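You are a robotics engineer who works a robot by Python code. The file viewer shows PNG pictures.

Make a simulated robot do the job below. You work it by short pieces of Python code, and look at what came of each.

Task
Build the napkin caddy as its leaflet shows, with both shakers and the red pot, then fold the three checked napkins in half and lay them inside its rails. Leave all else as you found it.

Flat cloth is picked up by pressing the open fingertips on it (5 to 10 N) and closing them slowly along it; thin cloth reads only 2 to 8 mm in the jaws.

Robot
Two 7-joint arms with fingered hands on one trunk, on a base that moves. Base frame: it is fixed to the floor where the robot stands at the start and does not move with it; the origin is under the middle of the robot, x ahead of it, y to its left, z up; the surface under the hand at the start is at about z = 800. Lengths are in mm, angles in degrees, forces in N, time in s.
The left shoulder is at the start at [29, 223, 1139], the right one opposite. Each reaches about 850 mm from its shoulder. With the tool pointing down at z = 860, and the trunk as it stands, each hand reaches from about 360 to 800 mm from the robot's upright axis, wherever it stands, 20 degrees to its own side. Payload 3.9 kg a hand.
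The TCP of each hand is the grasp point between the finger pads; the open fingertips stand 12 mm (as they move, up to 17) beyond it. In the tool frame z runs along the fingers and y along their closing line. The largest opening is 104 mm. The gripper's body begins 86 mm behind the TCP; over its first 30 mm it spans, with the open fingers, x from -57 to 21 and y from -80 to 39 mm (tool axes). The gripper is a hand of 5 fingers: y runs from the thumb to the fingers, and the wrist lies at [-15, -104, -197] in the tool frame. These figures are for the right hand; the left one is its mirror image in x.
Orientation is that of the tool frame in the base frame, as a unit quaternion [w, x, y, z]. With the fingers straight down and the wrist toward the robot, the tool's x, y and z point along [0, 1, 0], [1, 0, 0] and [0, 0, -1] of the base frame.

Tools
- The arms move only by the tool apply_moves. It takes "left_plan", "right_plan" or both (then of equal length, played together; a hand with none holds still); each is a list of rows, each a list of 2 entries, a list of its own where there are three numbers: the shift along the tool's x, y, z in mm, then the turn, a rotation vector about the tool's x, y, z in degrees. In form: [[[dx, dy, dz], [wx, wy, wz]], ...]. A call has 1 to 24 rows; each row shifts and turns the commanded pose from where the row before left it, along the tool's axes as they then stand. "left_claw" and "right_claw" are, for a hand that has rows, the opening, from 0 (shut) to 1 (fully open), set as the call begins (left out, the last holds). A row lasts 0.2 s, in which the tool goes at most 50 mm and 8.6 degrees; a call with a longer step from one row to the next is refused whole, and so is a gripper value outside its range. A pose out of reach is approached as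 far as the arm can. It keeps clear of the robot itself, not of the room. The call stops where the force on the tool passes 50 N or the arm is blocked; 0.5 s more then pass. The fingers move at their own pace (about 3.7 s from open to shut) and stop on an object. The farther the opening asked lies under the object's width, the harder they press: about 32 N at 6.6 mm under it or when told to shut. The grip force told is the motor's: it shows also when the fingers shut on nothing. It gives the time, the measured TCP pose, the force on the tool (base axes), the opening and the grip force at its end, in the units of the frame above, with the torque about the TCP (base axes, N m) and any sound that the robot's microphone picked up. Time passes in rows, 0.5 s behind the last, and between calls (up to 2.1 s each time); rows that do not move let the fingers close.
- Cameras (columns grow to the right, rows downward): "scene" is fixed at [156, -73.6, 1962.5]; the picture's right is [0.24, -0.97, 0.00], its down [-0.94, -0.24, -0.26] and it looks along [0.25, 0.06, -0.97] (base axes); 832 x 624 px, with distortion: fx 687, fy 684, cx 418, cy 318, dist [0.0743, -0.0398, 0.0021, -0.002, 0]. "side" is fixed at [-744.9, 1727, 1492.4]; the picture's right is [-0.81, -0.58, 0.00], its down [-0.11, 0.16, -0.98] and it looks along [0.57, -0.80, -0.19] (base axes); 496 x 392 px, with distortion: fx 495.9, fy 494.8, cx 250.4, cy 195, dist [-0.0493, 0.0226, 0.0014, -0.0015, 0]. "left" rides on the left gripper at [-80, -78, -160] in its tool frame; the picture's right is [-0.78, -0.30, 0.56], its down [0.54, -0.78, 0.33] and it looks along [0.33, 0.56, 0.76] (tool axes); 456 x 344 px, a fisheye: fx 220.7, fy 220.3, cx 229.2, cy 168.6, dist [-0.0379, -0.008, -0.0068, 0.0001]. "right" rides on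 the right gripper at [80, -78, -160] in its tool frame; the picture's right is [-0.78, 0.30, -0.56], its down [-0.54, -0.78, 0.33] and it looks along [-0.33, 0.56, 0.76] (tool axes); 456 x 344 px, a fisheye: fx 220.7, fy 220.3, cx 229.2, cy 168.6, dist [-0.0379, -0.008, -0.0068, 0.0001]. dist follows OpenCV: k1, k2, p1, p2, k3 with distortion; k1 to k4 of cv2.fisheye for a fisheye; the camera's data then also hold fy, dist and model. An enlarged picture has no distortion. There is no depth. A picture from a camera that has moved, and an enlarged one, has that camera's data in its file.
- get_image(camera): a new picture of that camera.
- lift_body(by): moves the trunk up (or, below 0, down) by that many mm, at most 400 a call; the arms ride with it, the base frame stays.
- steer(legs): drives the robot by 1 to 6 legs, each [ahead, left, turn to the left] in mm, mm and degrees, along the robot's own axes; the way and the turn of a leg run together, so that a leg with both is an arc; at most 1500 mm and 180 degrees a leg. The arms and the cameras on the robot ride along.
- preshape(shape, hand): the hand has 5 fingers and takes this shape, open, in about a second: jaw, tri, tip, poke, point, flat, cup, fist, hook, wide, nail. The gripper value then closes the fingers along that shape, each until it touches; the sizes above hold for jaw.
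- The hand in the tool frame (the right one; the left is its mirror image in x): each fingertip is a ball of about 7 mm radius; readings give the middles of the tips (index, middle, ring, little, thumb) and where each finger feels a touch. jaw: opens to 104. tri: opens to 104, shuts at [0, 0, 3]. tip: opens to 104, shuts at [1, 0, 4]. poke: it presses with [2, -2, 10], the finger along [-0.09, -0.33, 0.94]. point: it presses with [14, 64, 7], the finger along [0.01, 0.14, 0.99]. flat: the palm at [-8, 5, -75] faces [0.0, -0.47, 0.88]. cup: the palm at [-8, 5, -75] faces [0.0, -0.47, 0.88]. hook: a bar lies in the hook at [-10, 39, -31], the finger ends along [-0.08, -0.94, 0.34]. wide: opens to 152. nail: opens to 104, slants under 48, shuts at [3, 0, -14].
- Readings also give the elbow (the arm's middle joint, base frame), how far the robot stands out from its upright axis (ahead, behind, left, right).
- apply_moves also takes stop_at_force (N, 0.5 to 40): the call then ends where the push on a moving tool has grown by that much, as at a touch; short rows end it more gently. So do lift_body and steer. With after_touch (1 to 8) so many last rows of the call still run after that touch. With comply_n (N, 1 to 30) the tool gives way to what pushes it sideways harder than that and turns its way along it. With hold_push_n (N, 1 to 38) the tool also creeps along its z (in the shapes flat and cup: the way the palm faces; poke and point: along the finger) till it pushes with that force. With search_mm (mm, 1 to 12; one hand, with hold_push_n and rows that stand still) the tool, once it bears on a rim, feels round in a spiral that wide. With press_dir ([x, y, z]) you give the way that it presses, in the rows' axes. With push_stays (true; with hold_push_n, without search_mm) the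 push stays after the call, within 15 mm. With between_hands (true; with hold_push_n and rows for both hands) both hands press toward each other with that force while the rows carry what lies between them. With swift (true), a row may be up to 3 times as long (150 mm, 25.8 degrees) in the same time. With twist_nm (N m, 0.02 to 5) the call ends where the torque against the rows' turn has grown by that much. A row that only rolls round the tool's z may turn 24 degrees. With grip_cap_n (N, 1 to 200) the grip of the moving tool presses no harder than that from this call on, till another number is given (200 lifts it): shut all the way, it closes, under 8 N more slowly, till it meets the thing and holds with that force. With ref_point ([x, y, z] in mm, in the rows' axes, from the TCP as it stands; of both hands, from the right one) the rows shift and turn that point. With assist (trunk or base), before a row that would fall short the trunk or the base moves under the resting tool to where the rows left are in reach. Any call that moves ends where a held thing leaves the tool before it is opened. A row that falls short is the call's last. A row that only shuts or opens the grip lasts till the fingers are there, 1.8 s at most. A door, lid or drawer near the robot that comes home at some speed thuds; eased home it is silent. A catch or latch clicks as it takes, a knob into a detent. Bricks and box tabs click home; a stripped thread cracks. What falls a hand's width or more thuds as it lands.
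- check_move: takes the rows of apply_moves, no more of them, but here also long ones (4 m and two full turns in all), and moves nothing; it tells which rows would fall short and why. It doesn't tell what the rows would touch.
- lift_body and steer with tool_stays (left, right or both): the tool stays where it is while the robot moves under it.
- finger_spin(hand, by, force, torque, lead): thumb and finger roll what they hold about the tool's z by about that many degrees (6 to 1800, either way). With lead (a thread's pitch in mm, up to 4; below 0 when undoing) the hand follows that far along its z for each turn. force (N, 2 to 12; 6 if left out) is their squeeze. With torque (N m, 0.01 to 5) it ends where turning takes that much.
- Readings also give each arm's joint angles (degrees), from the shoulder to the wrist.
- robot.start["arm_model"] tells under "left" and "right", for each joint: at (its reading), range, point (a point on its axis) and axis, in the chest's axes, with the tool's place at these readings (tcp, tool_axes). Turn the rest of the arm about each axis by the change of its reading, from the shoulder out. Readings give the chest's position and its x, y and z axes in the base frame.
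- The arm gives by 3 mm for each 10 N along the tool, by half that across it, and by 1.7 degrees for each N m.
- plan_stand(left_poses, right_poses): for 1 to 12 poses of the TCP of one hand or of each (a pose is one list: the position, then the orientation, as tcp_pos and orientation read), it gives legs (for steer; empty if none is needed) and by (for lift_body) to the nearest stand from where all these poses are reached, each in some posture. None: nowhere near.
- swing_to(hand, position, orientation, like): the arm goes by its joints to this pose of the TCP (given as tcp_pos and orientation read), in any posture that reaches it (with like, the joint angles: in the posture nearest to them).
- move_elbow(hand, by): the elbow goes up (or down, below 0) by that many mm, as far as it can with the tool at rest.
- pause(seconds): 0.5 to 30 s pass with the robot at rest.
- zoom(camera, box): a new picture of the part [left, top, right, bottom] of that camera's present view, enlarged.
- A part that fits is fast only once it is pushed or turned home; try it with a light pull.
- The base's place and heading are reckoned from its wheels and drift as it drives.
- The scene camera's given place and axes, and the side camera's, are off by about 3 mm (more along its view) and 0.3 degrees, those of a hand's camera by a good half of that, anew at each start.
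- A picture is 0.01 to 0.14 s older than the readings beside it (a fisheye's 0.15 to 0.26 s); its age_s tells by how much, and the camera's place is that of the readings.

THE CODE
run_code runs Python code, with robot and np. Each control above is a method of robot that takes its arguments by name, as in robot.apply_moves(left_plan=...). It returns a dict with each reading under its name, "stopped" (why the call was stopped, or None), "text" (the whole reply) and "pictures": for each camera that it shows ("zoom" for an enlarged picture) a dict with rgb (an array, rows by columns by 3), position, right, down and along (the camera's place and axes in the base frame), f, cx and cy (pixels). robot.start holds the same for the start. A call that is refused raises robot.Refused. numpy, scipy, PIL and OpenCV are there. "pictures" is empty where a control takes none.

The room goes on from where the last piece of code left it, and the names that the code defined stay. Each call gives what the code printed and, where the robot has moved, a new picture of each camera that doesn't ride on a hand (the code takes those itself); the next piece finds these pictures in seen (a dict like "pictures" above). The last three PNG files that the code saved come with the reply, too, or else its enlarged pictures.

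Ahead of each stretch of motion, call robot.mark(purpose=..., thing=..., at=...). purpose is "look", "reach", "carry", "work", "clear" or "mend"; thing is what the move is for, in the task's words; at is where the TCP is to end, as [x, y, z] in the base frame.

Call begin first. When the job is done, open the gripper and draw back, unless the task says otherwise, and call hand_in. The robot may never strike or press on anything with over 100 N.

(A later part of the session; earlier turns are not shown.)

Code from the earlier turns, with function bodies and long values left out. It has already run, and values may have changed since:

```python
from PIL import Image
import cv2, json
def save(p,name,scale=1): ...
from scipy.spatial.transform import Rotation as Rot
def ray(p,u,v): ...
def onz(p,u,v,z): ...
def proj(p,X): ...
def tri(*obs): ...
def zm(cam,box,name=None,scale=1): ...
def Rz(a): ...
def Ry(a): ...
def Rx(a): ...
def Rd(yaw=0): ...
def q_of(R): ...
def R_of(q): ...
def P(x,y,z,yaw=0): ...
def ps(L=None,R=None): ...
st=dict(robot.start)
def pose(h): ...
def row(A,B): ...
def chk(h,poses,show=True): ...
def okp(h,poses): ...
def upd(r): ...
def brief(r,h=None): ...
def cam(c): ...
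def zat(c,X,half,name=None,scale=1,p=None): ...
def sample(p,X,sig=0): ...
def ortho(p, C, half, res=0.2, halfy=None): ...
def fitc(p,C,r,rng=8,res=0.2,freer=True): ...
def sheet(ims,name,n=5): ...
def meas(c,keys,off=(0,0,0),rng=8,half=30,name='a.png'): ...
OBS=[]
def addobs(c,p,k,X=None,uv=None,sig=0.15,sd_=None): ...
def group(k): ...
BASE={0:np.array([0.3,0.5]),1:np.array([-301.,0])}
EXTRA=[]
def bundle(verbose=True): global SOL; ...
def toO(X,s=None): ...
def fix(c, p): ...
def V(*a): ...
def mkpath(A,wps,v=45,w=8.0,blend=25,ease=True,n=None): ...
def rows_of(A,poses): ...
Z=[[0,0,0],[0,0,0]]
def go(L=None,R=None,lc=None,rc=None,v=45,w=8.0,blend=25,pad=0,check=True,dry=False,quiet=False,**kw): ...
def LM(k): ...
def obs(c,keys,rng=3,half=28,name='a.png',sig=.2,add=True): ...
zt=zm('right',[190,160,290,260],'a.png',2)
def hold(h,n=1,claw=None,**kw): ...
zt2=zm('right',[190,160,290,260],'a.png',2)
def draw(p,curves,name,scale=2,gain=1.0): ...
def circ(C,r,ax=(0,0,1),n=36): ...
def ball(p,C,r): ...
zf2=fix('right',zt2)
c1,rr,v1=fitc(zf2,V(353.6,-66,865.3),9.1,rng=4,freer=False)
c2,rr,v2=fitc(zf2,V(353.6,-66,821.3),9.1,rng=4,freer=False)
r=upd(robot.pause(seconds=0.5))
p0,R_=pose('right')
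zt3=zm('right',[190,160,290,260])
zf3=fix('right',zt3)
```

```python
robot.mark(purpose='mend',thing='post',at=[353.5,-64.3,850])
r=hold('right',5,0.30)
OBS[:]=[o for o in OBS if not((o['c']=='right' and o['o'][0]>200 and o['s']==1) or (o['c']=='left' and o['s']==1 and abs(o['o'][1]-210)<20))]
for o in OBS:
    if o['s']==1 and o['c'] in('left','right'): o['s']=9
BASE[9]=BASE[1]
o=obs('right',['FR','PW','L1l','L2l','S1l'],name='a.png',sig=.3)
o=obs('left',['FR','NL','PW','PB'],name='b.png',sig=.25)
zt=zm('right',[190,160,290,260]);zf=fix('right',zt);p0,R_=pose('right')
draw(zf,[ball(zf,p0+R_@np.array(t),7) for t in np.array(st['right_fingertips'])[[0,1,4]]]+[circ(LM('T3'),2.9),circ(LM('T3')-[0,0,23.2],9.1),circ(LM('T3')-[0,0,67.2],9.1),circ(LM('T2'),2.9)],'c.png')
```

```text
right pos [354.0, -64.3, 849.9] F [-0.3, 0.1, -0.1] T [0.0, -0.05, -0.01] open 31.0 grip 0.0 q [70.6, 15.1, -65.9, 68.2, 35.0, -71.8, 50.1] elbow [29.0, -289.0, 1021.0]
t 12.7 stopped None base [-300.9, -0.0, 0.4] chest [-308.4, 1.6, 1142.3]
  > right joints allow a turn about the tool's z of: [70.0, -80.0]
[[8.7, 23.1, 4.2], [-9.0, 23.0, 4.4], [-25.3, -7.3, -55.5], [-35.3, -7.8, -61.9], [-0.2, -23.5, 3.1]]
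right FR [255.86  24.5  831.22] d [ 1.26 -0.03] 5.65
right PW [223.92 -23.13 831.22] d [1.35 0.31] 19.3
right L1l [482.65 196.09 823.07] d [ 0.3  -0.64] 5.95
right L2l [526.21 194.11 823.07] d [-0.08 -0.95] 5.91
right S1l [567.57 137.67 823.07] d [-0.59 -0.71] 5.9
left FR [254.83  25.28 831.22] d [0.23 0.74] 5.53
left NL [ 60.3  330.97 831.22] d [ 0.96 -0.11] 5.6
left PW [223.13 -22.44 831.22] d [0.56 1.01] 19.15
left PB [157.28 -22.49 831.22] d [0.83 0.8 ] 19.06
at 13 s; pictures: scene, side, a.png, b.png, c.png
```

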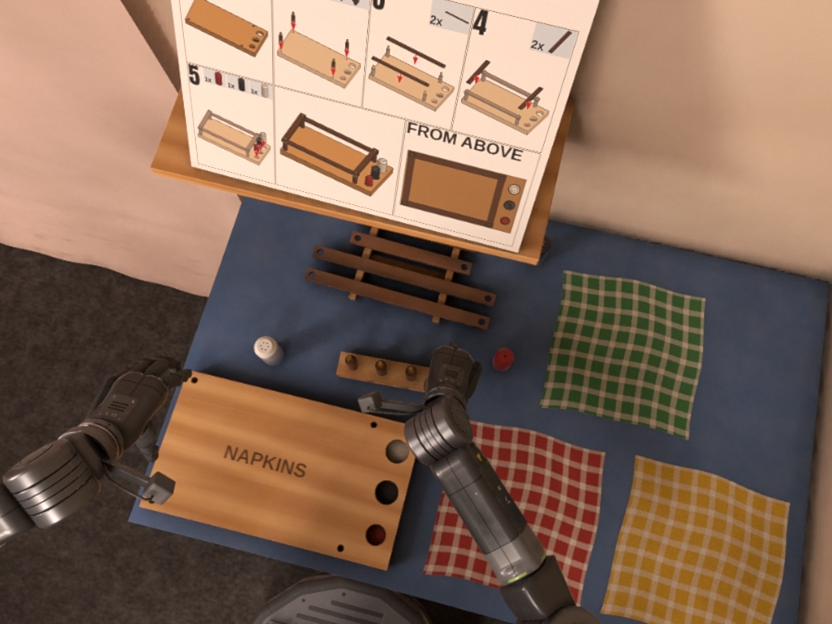

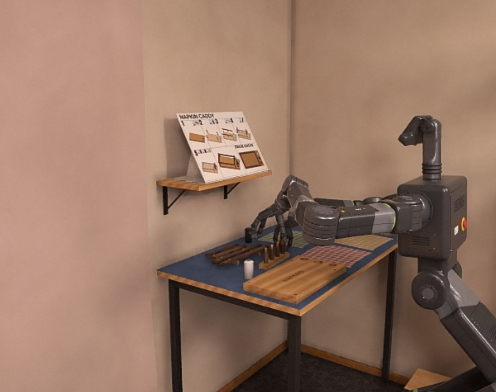

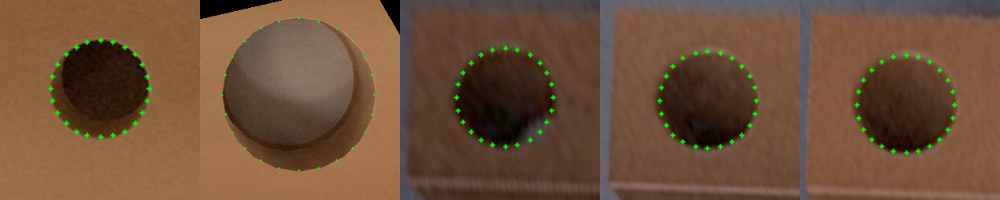

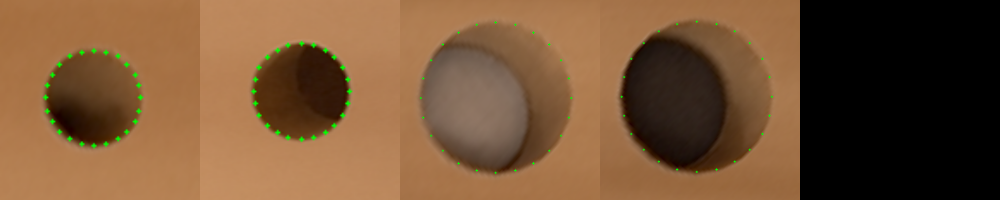

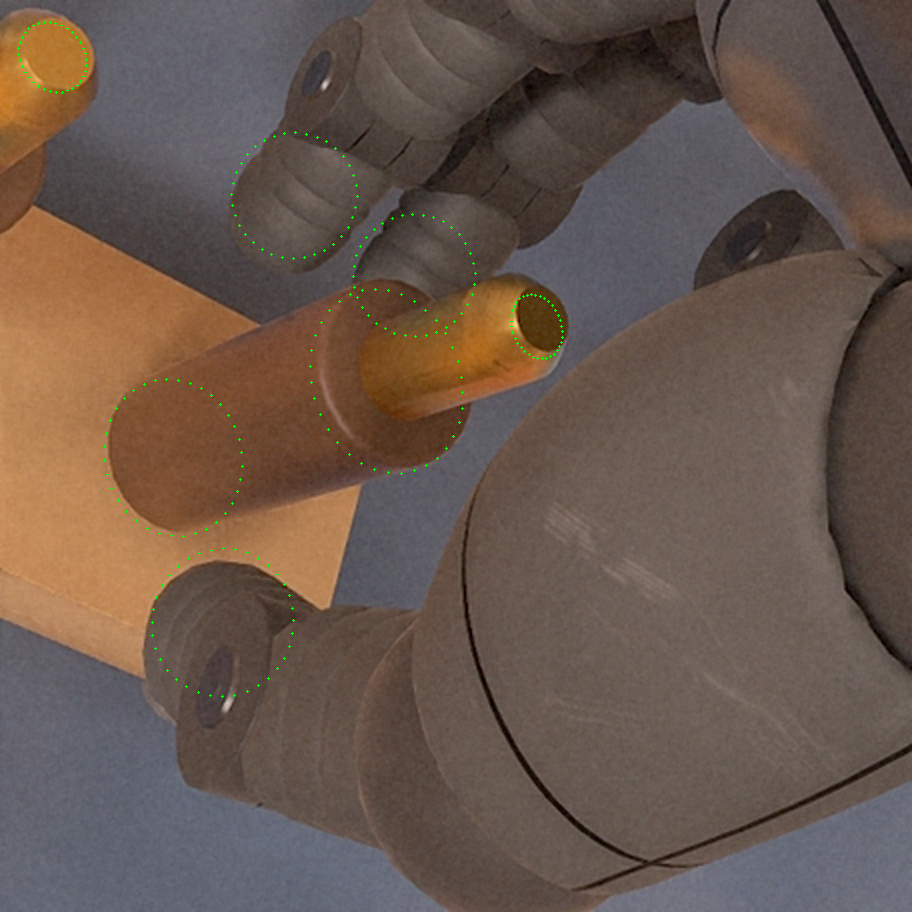

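```python
TIPOBS=[]
def addtip(c,z,t,duv,sig=.25):
    # fingertip t (tool frame) seen at predicted + duv (pixels of z)
    p0,R_=pose(c);X=p0+R_@np.array(t);uv=proj(fix(c,z),X)[0]+np.array(duv)
    A=np.array([z['right'],z['down'],z['along']]).T;o,d=ray(z,*uv)
    TIPOBS.append((c,np.linalg.solve(A,X-o),np.linalg.solve(A,d),sig))
def tipres(L,C,Sx):
    r=[]
    for c,v,d,sig in TIPOBS:
        v=v-C[c][:3];d=Rot.from_rotvec(C[c][3:],degrees=True).apply(d);d/=np.linalg.norm(d);r+=list((v-d*(v@d))/sig)
    return r
EXTRA[:]=[tipres]
addtip('right',zt,st['right_fingertips'][0],(-.5,5.5));addtip('right',zt,st['right_fingertips'][4],(-1.5,5.5))
addobs('right',zt,'T2',uv=(55.5/2,54.5/2),sig=.25)
bundle()
zf=fix('right',zt)
c1,rr,v1=fitc(zf,V(353.6,-64,LM('T3')[2]-23.2),9.1,rng=2,freer=False);c2,rr,v1=fitc(zf,V(353.6,-64,LM('T3')[2]-67.2),9.1,rng=2,freer=False);print(c1,c2,pose('right')[0])
```

```text
rms 0.4171696382670927
{'scene': array([-1.12, -2.12, -4.45,  0.04,  0.23,  0.  ]), 'side': array([-1.19,  0.48, -0.73,  0.12,  0.03,  0.1 ]), 'left': array([ 0.18,  1.22, -0.25, -0.2 ,  0.25,  0.03]), 'right': array([ 0.09, -1.18,  0.96, -0.12,  0.02, -0.18])}
{0: array([ 0.03,  0.04, -0.01]), 1: array([-2.12, -0.02,  0.07]), 9: array([-3.54,  0.46,  0.07])}
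FL [258.64 330.54 829.8 ] -> now [256.14 331.16 829.8 ]
FR [258.44  23.89 829.8 ] -> now [256.29  24.51 829.8 ]
L1l [486.11 196.62 821.57] -> now [483.76 197.49 821.57]
L1r [ 475.61 -109.95  821.57] -> now [ 473.61 -109.09  821.57]
L2l [530.16 194.95 821.57] -> now [527.82 195.87 821.57]
L2r [ 519.67 -111.49  821.57] -> now [ 517.68 -110.57  821.57]
NL [ 62.07 330.76 829.8 ] -> now [ 59.57 331.15 829.8 ]
NR [ 61.91  23.99 829.8 ] -> now [ 59.76  24.38 829.8 ]
PB [160.18 -24.27 829.8 ] -> now [158.08 -23.77 829.8 ]
PR [ 93.96 -24.09 829.8 ] -> now [ 91.86 -23.67 829.8 ]
PW [226.46 -24.23 829.8 ] -> now [224.36 -23.65 829.8 ]
S1l [572.18 138.37 821.57] -> now [569.9  139.34 821.57]
S1r [565.5  -57.82 821.57] -> now [563.45 -56.86 821.57]
S2l [616.78 136.43 821.57] -> now [614.5  137.46 821.57]
S2r [609.81 -59.75 821.57] -> now [607.76 -58.73 821.57]
T0 [347.98  85.31 886.92] -> now [345.77  86.03 886.92]
T1 [351.05  35.14 886.92] -> now [348.89  35.86 886.92]
T2 [354.17 -14.84 886.92] -> now [352.07 -14.11 886.92]
T3 [357.43 -64.84 886.92] -> now [355.38 -64.11 886.92]
[]
[356.14 -64.96 863.72] [355.85 -64.35 819.72] [354.  -64.3 849.9]
at 13 s; pictures: none, as the robot has not moved
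```

```python
robot.mark(purpose='reach',thing='post',at=[354,-64.3,850])
r=hold('right',8,0.0,grip_cap_n=10)
def handview(h,extra=[],name='a.png',box=None):
    box=box or ([190,160,290,260] if h=='right' else [168,160,268,260])
    z=zm(h,box);zf=fix(h,z);p0,R_=pose(h)
    draw(zf,[ball(zf,p0+R_@np.array(t),7) for t in np.array(st[h+'_fingertips'])[[0,1,4]]]+extra,name);return z
X=V(356,-64.5,887)
zt=handview('right',[circ(X,2.9),circ(X-[0,0,23.2],9.1),circ(X-[0,0,67.2],9.1)])
zq=zat('side',[352,-64,860],20,'b.png',2)
```

```text
right pos [354.0, -64.2, 849.8] F [0.0, 0.0, -0.2] T [0.02, -0.04, 0.0] open 13.0 grip 9.7 q [70.6, 15.1, -65.9, 68.2, 35.0, -71.8, 50.1] elbow [29.0, -289.0, 1021.0]
t 15.3 stopped None base [-300.9, -0.0, 0.4] chest [-308.3, 1.6, 1142.3]
  > right joints allow a turn about the tool's z of: [70.0, -80.0]
[[9.1, 13.2, 4.0], [-9.0, 13.0, 4.4], [-24.7, -5.2, -65.5], [-37.1, -6.0, -70.5], [0.4, -13.1, 1.6]]
at 15 s; pictures: scene, side, a.png, b.png
```

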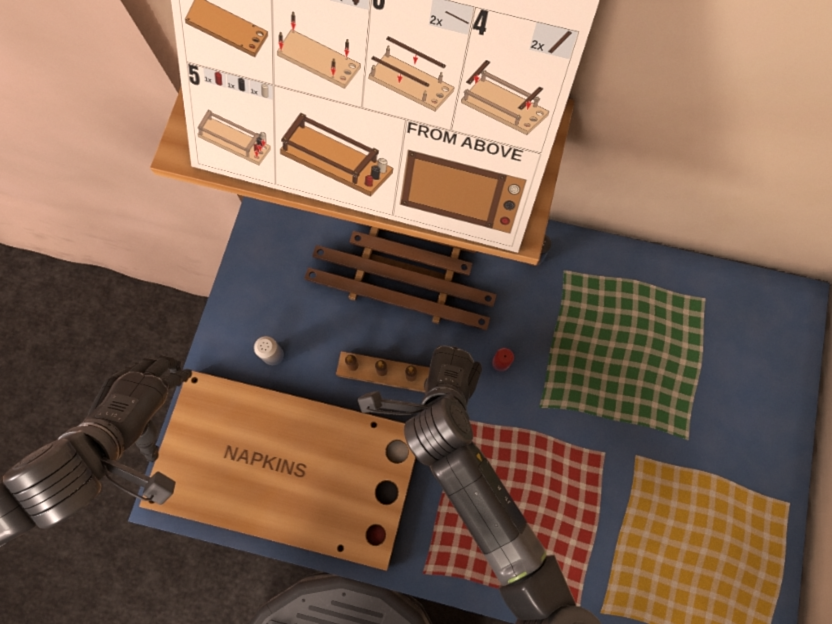

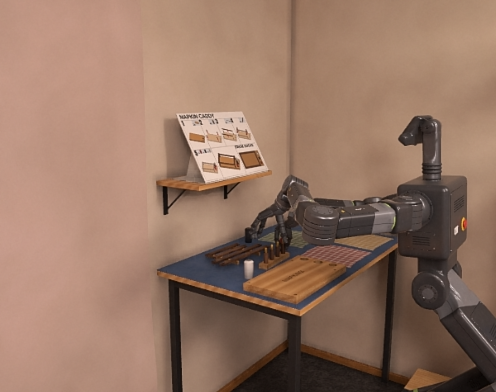

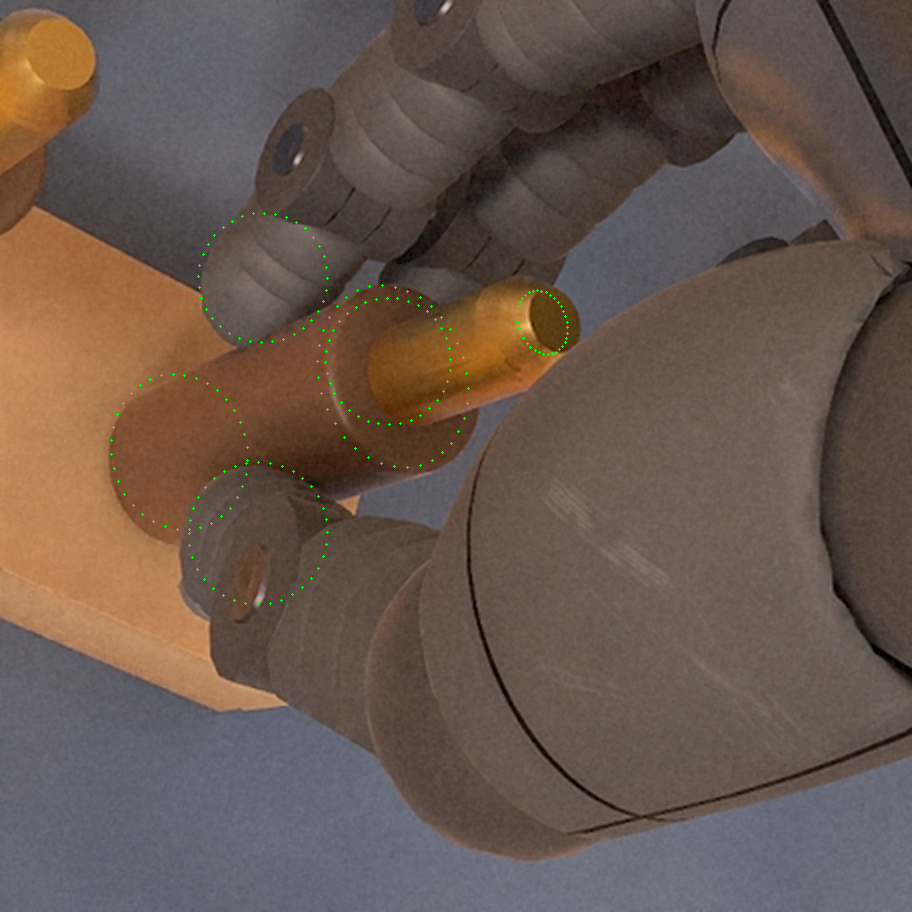

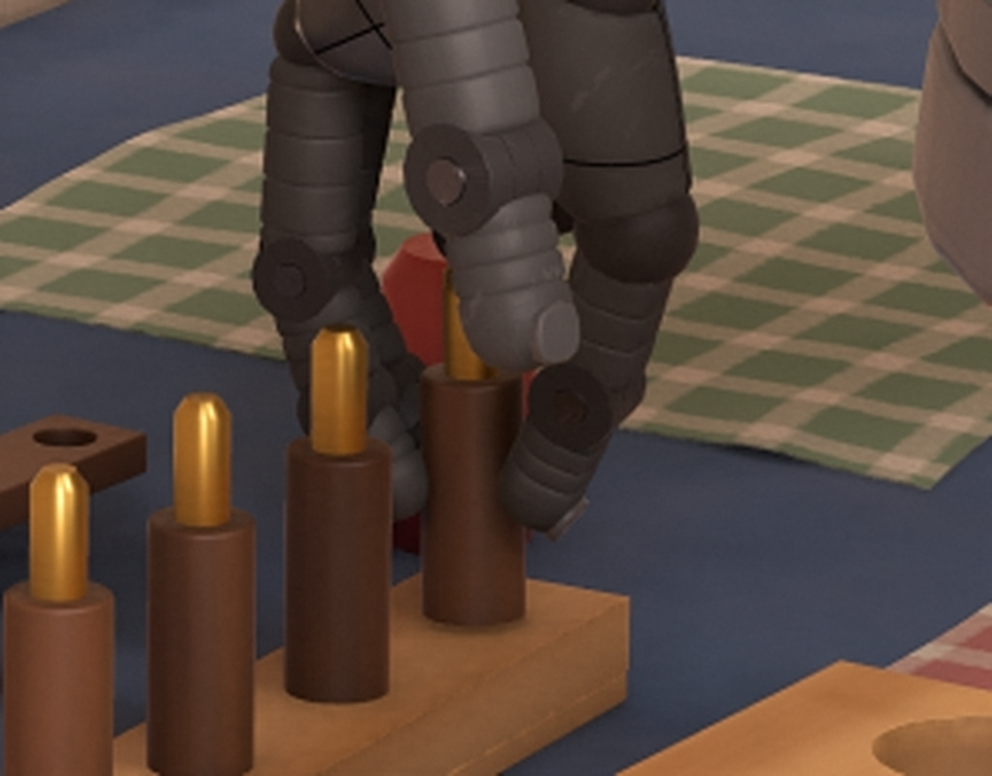

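```python
H=LM('NR')
robot.mark(purpose='carry',thing='post',at=[float(H[0]-1.3),float(H[1]),860])
p0,_=pose('right')
A=pose('right')
ps_=[(p0+[0,0,dz],A[1]) for dz in(4,10,18,30)]
ps_+=mkpath(ps_[-1],[(p0+[-5,0,55],Rd(0)),(V(H[0]+20,H[1]-5,900),Rd(0)),(V(H[0]-1.3,H[1],886),Rd(0))],v=42,ease=True)
def play(h,poses,claw=None,pad=0,check=True,**kw):
    a={h+'_plan':rows_of(pose(h),poses)+[Z]*pad}
    if check:
        t=robot.check_move(**a)['text']
        if 'would fall short' in t: print('CHECK',t); return None
    if claw is not None:a[h+'_claw']=claw
    r=upd(robot.apply_moves(**a,**kw));brief(r,h);print(r[h+'_fingertips']);return r
r=play('right',ps_,pad=2)
p0,R_=pose('right');X=p0+[1.3,0,37]
zt=handview('right',[circ(X,2.9),circ(X-[0,0,23.2],9.1),circ(X-[0,0,67.2],9.1),circ(H,5.6)],box=[170,160,290,280])
zq=zat('side',[H[0],H[1],860],22,'b.png',2)
```

```text
right pos [57.7, 23.3, 885.2] F [-0.1, -0.2, -0.3] T [0.04, -0.01, 0.01] open 11.6 grip 9.9 q [74.0, 13.9, -85.2, 126.0, 36.6, -110.6, 99.3] elbow [35.0, -280.0, 1030.0]
t 18.8 stopped None base [-300.9, -0.0, 0.4] chest [-308.8, 1.9, 1140.5]
  > right joints allow a turn about the tool's z of: [70.0, -260.0]
[[7.7, 12.1, 4.2], [-9.0, 13.0, 4.4], [-25.3, -3.4, -65.2], [-37.1, -6.0, -70.5], [-0.8, -13.8, 2.7]]
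at 19 s; pictures: scene, side, a.png, b.png
```

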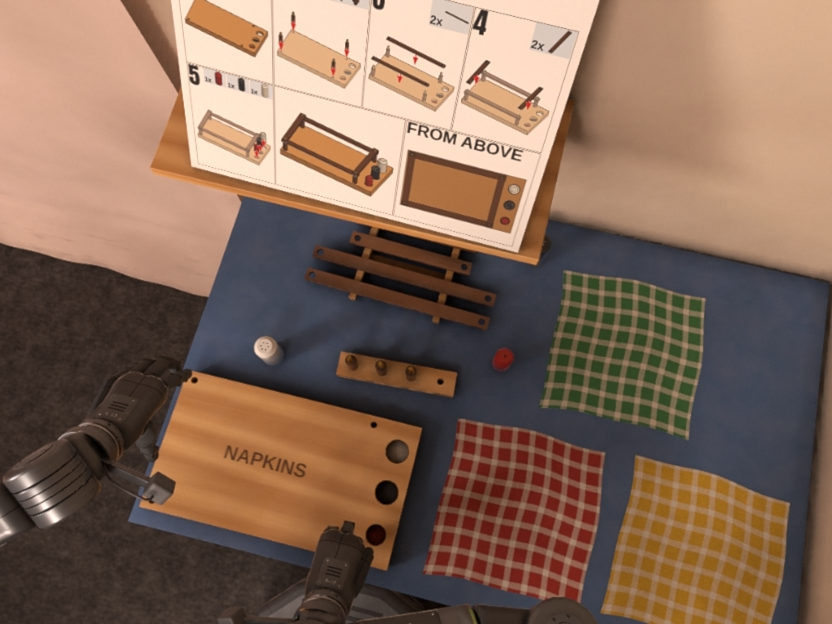

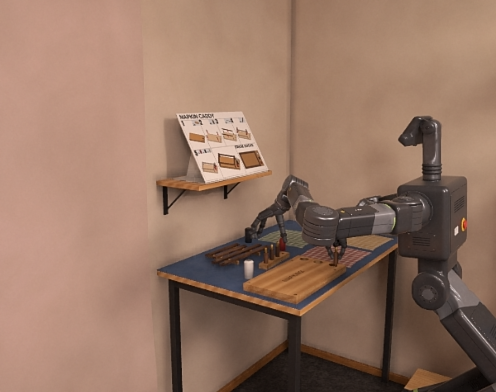

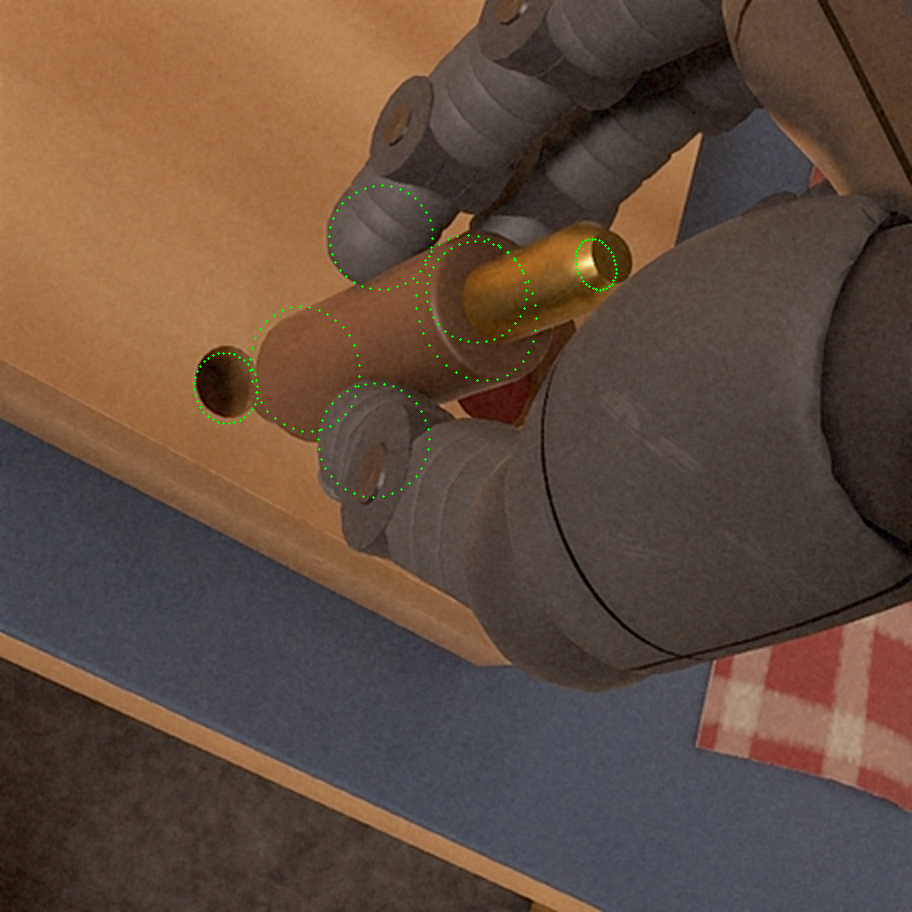

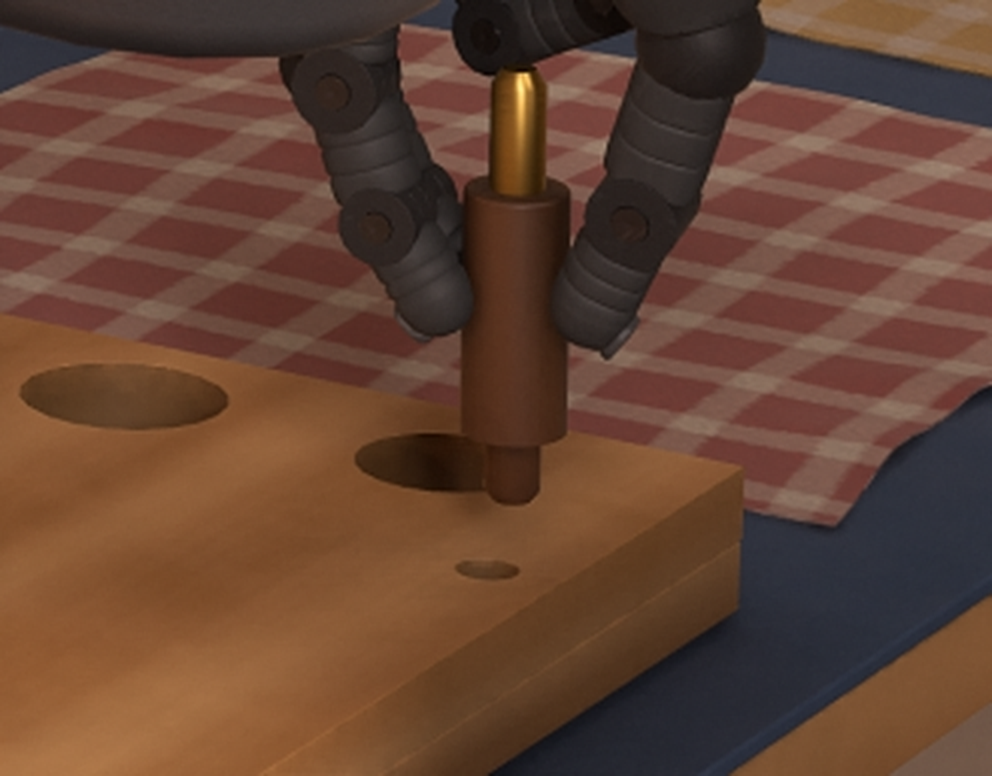

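```python
def fitpost(h,z,zb,guess=None):
    zf=fix(h,z);p0,_=pose(h);g=guess if guess is not None else p0[:2]+[0.8,0]
    cb,_,v1=fitc(zf,np.r_[g,zb],9.1,rng=3,freer=False);ct,_,v2=fitc(zf,np.r_[g,zb+43.6],9.05,rng=3,freer=False)
    tip=cb+(cb-ct)*13/44
    print('body bottom',cb,'shoulder',ct,'peg tip',tip,'tilt deg',np.degrees((ct-cb)[:2]/44))
    return tip,cb,ct,[v1,v2]
tip,cb,ct,vs=fitpost('right',zt,p0[2]-29.8)
o=obs('right',['NR','FR','PW','PB'],name='b.png',sig=.2)
print('shift',o['NR']-tip)
sheet(vs,'a.png')
# side check
zqf=fix('side',zq);print(proj(zqf,[o['NR'],tip,cb,ct])*2)
```

```text
body bottom [ 57.96  22.35 855.4 ] shoulder [ 60.74  20.61 899.  ] peg tip [ 57.14  22.87 842.52] tilt deg [ 3.61 -2.27]
right NR [ 60.64  24.49 829.8 ] d [0.88 0.11] 5.56
right FR [256.21  25.05 829.8 ] d [-0.08  0.55] 5.57
right PW [224.76 -22.88 829.8 ] d [0.39 0.78] 19.15
right PB [157.62 -21.22 829.8 ] d [-0.47  2.55] 19.33
shift [  3.5    1.63 -12.72]
[[493.45 570.05]
 [517.59 503.4 ]
 [516.94 432.78]
 [514.71 192.91]]
at 19 s; pictures: b.png, a.png
```

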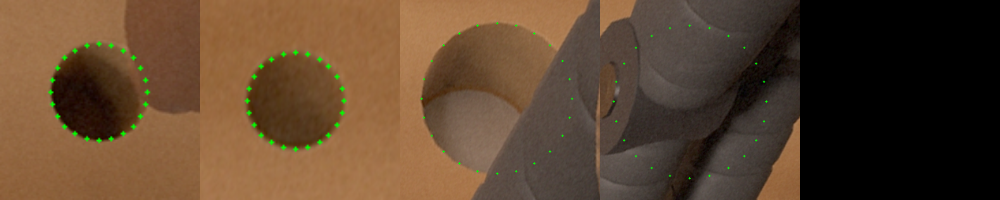

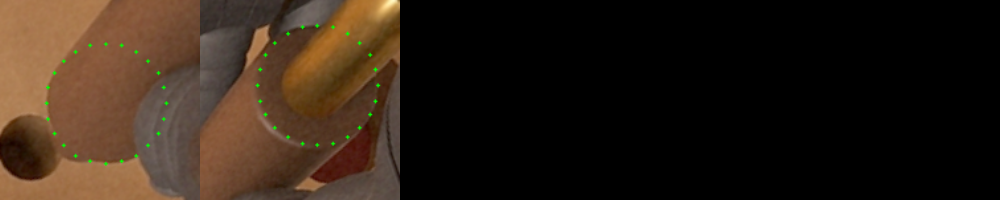

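```python
del OBS[-2:]
p0,_=pose('right');t=p0+[3.5,1.8,0]
ps_=[(V(t[0],t[1],z),Rd(0)) for z in(881,877,874,871,868,865,862,860,858,856)]
r=play('right',ps_,stop_at_force=7)
zq=zat('side',[H[0],H[1],860],22,'b.png',2)
```

```text
right pos [61.3, 25.2, 858.6] F [-1.1, -0.1, 5.5] T [0.01, -0.03, 0.01] open 11.3 grip 10.1 q [77.6, 14.3, -93.4, 123.7, 36.9, -103.7, 104.4] elbow [40.0, -283.0, 1049.0]
t 21.1 stopped None base [-301.0, -0.0, 0.4] chest [-309.8, 1.8, 1141.6]
  > right joints allow a turn about the tool's z of: [70.0, -260.0]
[[7.7, 12.1, 4.2], [-9.1, 12.9, 3.2], [-25.3, -3.4, -65.2], [-37.1, -6.0, -70.5], [-0.8, -13.8, 2.7]]
at 21 s; pictures: scene, side, b.png
```

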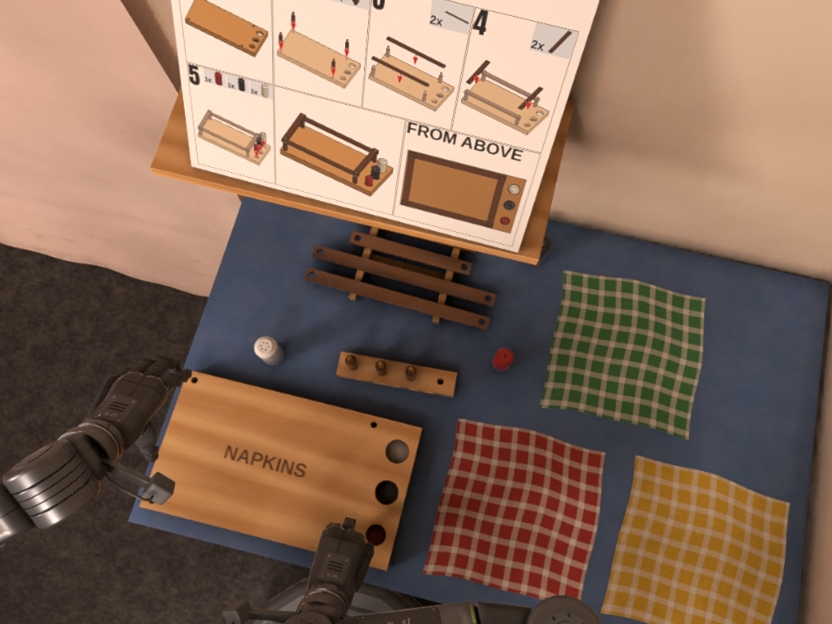

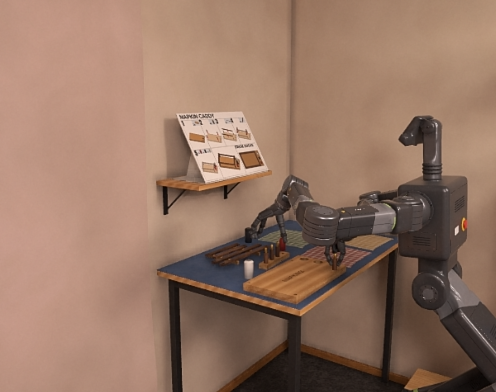

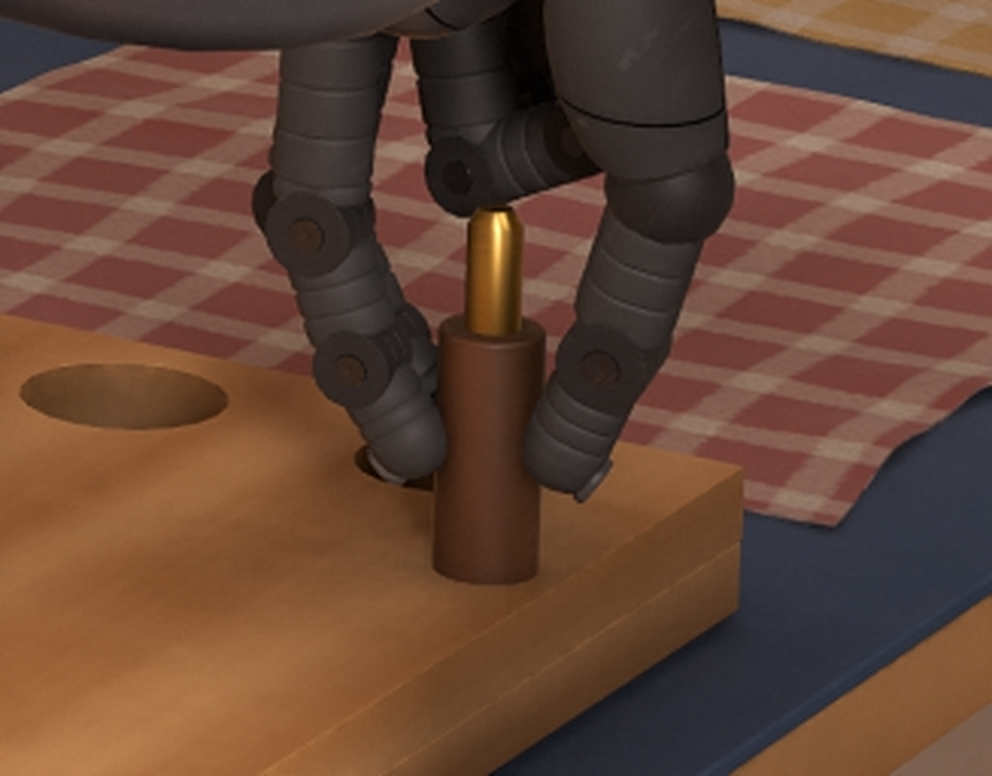

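```python
robot.mark(purpose='work',thing='post',at=[61.3,25.2,858])
r=hold('right',6,hold_push_n=14)
print(r['text'][-700:])
zq=zat('side',[H[0],H[1],860],22,'b.png',2)
```

```text
right pos [61.8, 25.4, 850.0] F [-0.9, -1.6, 7.3] T [0.01, -0.01, 0.01] open 11.9 grip 9.9 q [76.8, 14.3, -94.3, 123.1, 35.6, -103.1, 104.5] elbow [39.0, -283.0, 1044.0]
t 22.6 stopped None base [-300.9, -0.0, 0.4] chest [-309.7, 1.6, 1141.5]
  > right joints allow a turn about the tool's z of: [70.0, -260.0]
[[7.7, 12.1, 4.2], [-8.7, 11.7, 3.0], [-25.3, -3.4, -65.2], [-37.1, -6.0, -70.5], [-0.8, -13.8, 2.7]]
[0.01, -0.01, 0.01]
right_opening: 11.9
right_gripper_force: 9.9
right_shape: tri
right_fingertips: [[7.7, 12.1, 4.2], [-8.7, 11.7, 3.0], [-25.3, -3.4, -65.2], [-37.1, -6.0, -70.5], [-0.8, -13.8, 2.7]]
right_touch: [[4.8, 7.8, 3.9], [-5.6, 8.7, 3.2], -, -, [-0.5, -7.8, 3.6]]
right_joint angles: [76.8, 14.3, -94.3, 123.1, 35.6, -103.1, 104.5]
right_elbow: [39.0, -283.0, 1044.0]
right joints allow a turn about the tool's z of: [70.0, -260.0]
trunk travel left (down, up): [-257.0, 135.0]
robot x, y, heading: [-300.9, -0.0, 0.4]
stands out: [560.0, 390.0, 590.0, 350.0]
chest position: [-309.7, 1.6, 1141.5]
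chest axes: [[0.9977, 0.0047, -0.0671], [-0.0048, 1.0, -0.0013], [0.0671, 0.0016, 0.9977]]
at 23 s; pictures: scene, side, b.png
```

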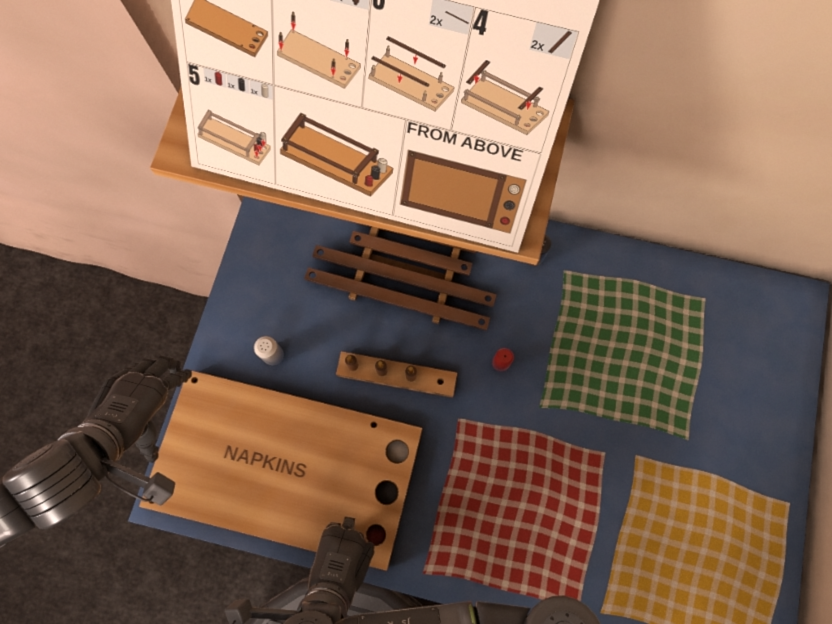

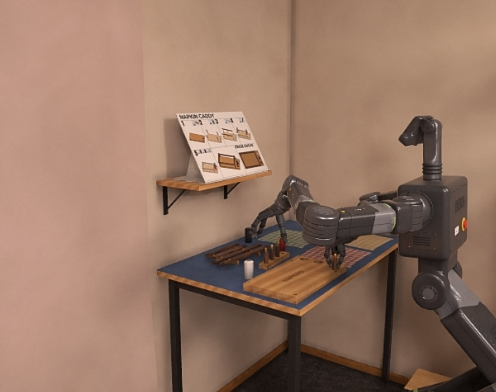

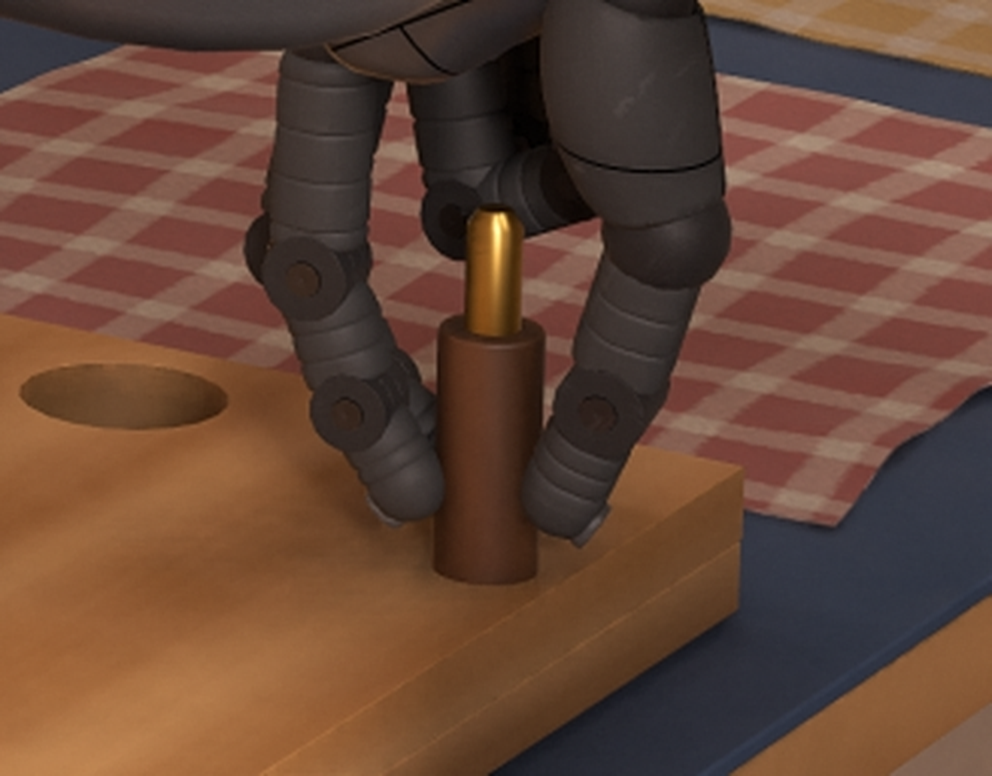

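```python
r=upd(robot.apply_moves(right_plan=[[[0,0,-2.5],[0,0,0]],[[0,0,-2],[0,0,0]],Z,Z]));brief(r,'right');print(r.get('right_mean force'))
zq=zat('side',[H[0],H[1],860],22,'b.png',2)
```

```text
right pos [61.0, 25.1, 851.5] F [-0.2, 0.1, -0.2] T [0.0, -0.01, -0.01] open 11.6 grip 10.6 q [76.9, 14.3, -94.0, 123.4, 36.0, -103.3, 104.4] elbow [39.0, -283.0, 1044.0]
t 23.6 stopped None base [-300.9, -0.0, 0.4] chest [-308.9, 1.9, 1141.5]
  > right joints allow a turn about the tool's z of: [70.0, -260.0]
[-0.16, -0.1, 0.36]
at 24 s; pictures: scene, side, b.png
```

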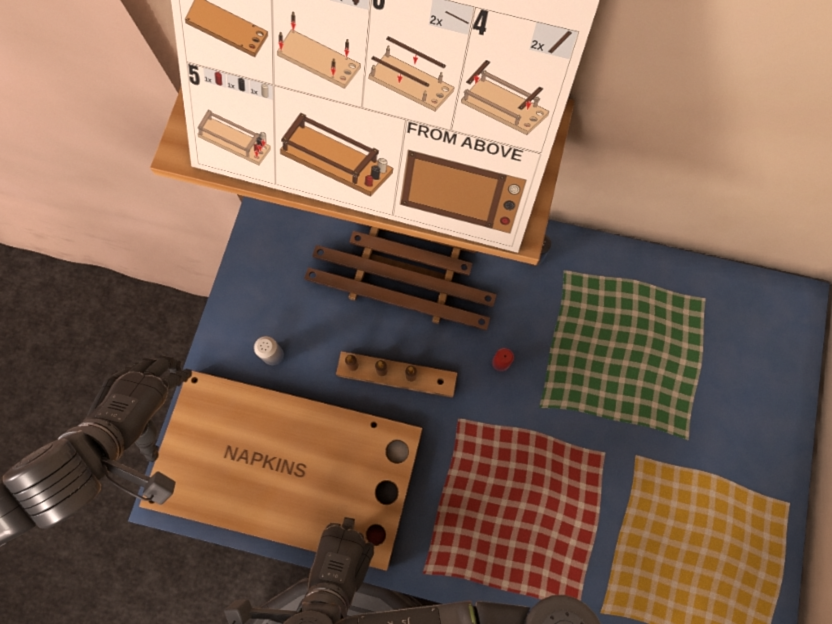

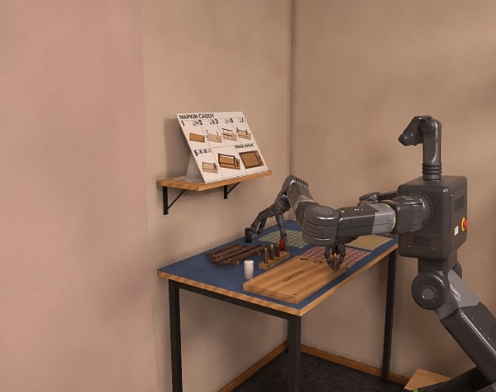

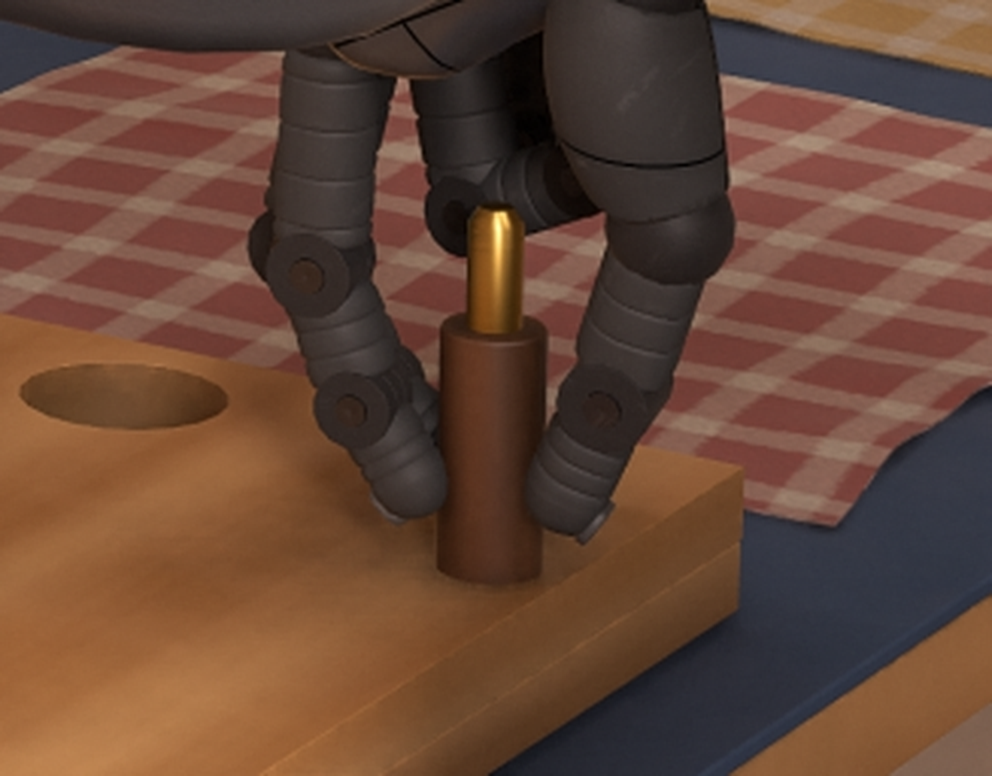

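```python
bundle(False)
p0,_=pose('right');T=LM('T2');print(T)
robot.mark(purpose='clear',thing='post',at=[61,25,918])
ps_=[(p0+[0,0,-1],Rd(0))]*3+[(p0+[0,0,dz],Rd(0)) for dz in(8,30,55)]
r=play('right',ps_,claw=0.34)
robot.mark(purpose='reach',thing='post',at=[float(T[0]-1.5),float(T[1]),850])
r=go(R=[(V(p0[0]+15,p0[1],922),Rd(0)),(V(T[0]-1.5,T[1],925),Rd(0)),(V(T[0]-1.5,T[1],850),Rd(0))],v=40,blend=18,pad=2)
zt=handview('right',[circ(T,2.9),circ(T-[0,0,23.2],9.1),circ(T-[0,0,67.2],9.1)])
print(fitpost('right',zt,820)[0])
zq=zat('side',[H[0],H[1],860],22,'b.png',2)
```

```text
[351.99 -13.94 887.28]
right pos [61.5, 25.5, 906.9] F [-0.1, -0.1, -0.2] T [0.02, -0.05, 0.0] open 33.3 grip 0.1 q [88.1, 13.5, -92.4, 125.5, 48.3, -103.5, 108.3] elbow [53.0, -278.0, 1106.1]
t 25.3 stopped None base [-301.0, -0.0, 0.4] chest [-308.9, 2.0, 1141.7]
  > right joints allow a turn about the tool's z of: [70.0, -260.0]
[[7.9, 23.8, 4.3], [-8.7, 24.6, 4.5], [-24.7, -6.9, -56.7], [-37.0, -7.9, -61.4], [-0.1, -25.6, 3.3]]
right pos [350.1, -14.9, 848.5] F [-0.4, 0.1, -0.1] T [-0.01, -0.05, -0.01] open 33.3 grip 0.0 q [84.3, 10.6, -91.4, 63.7, 50.1, -63.5, 63.7] elbow [52.0, -262.0, 1086.0]
t 28.4 stopped None base [-300.9, -0.0, 0.4] chest [-308.4, 1.8, 1142.6]
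  > right joints allow a turn about the tool's z of: [50.0, -80.0]
body bottom [351.85 -14.21 820.  ] shoulder [353.19 -15.44 863.6 ] peg tip [351.45 -13.85 807.12] tilt deg [ 1.74 -1.6 ]
[351.45 -13.85 807.12]
at 28 s; pictures: scene, side, a.png, b.png
```

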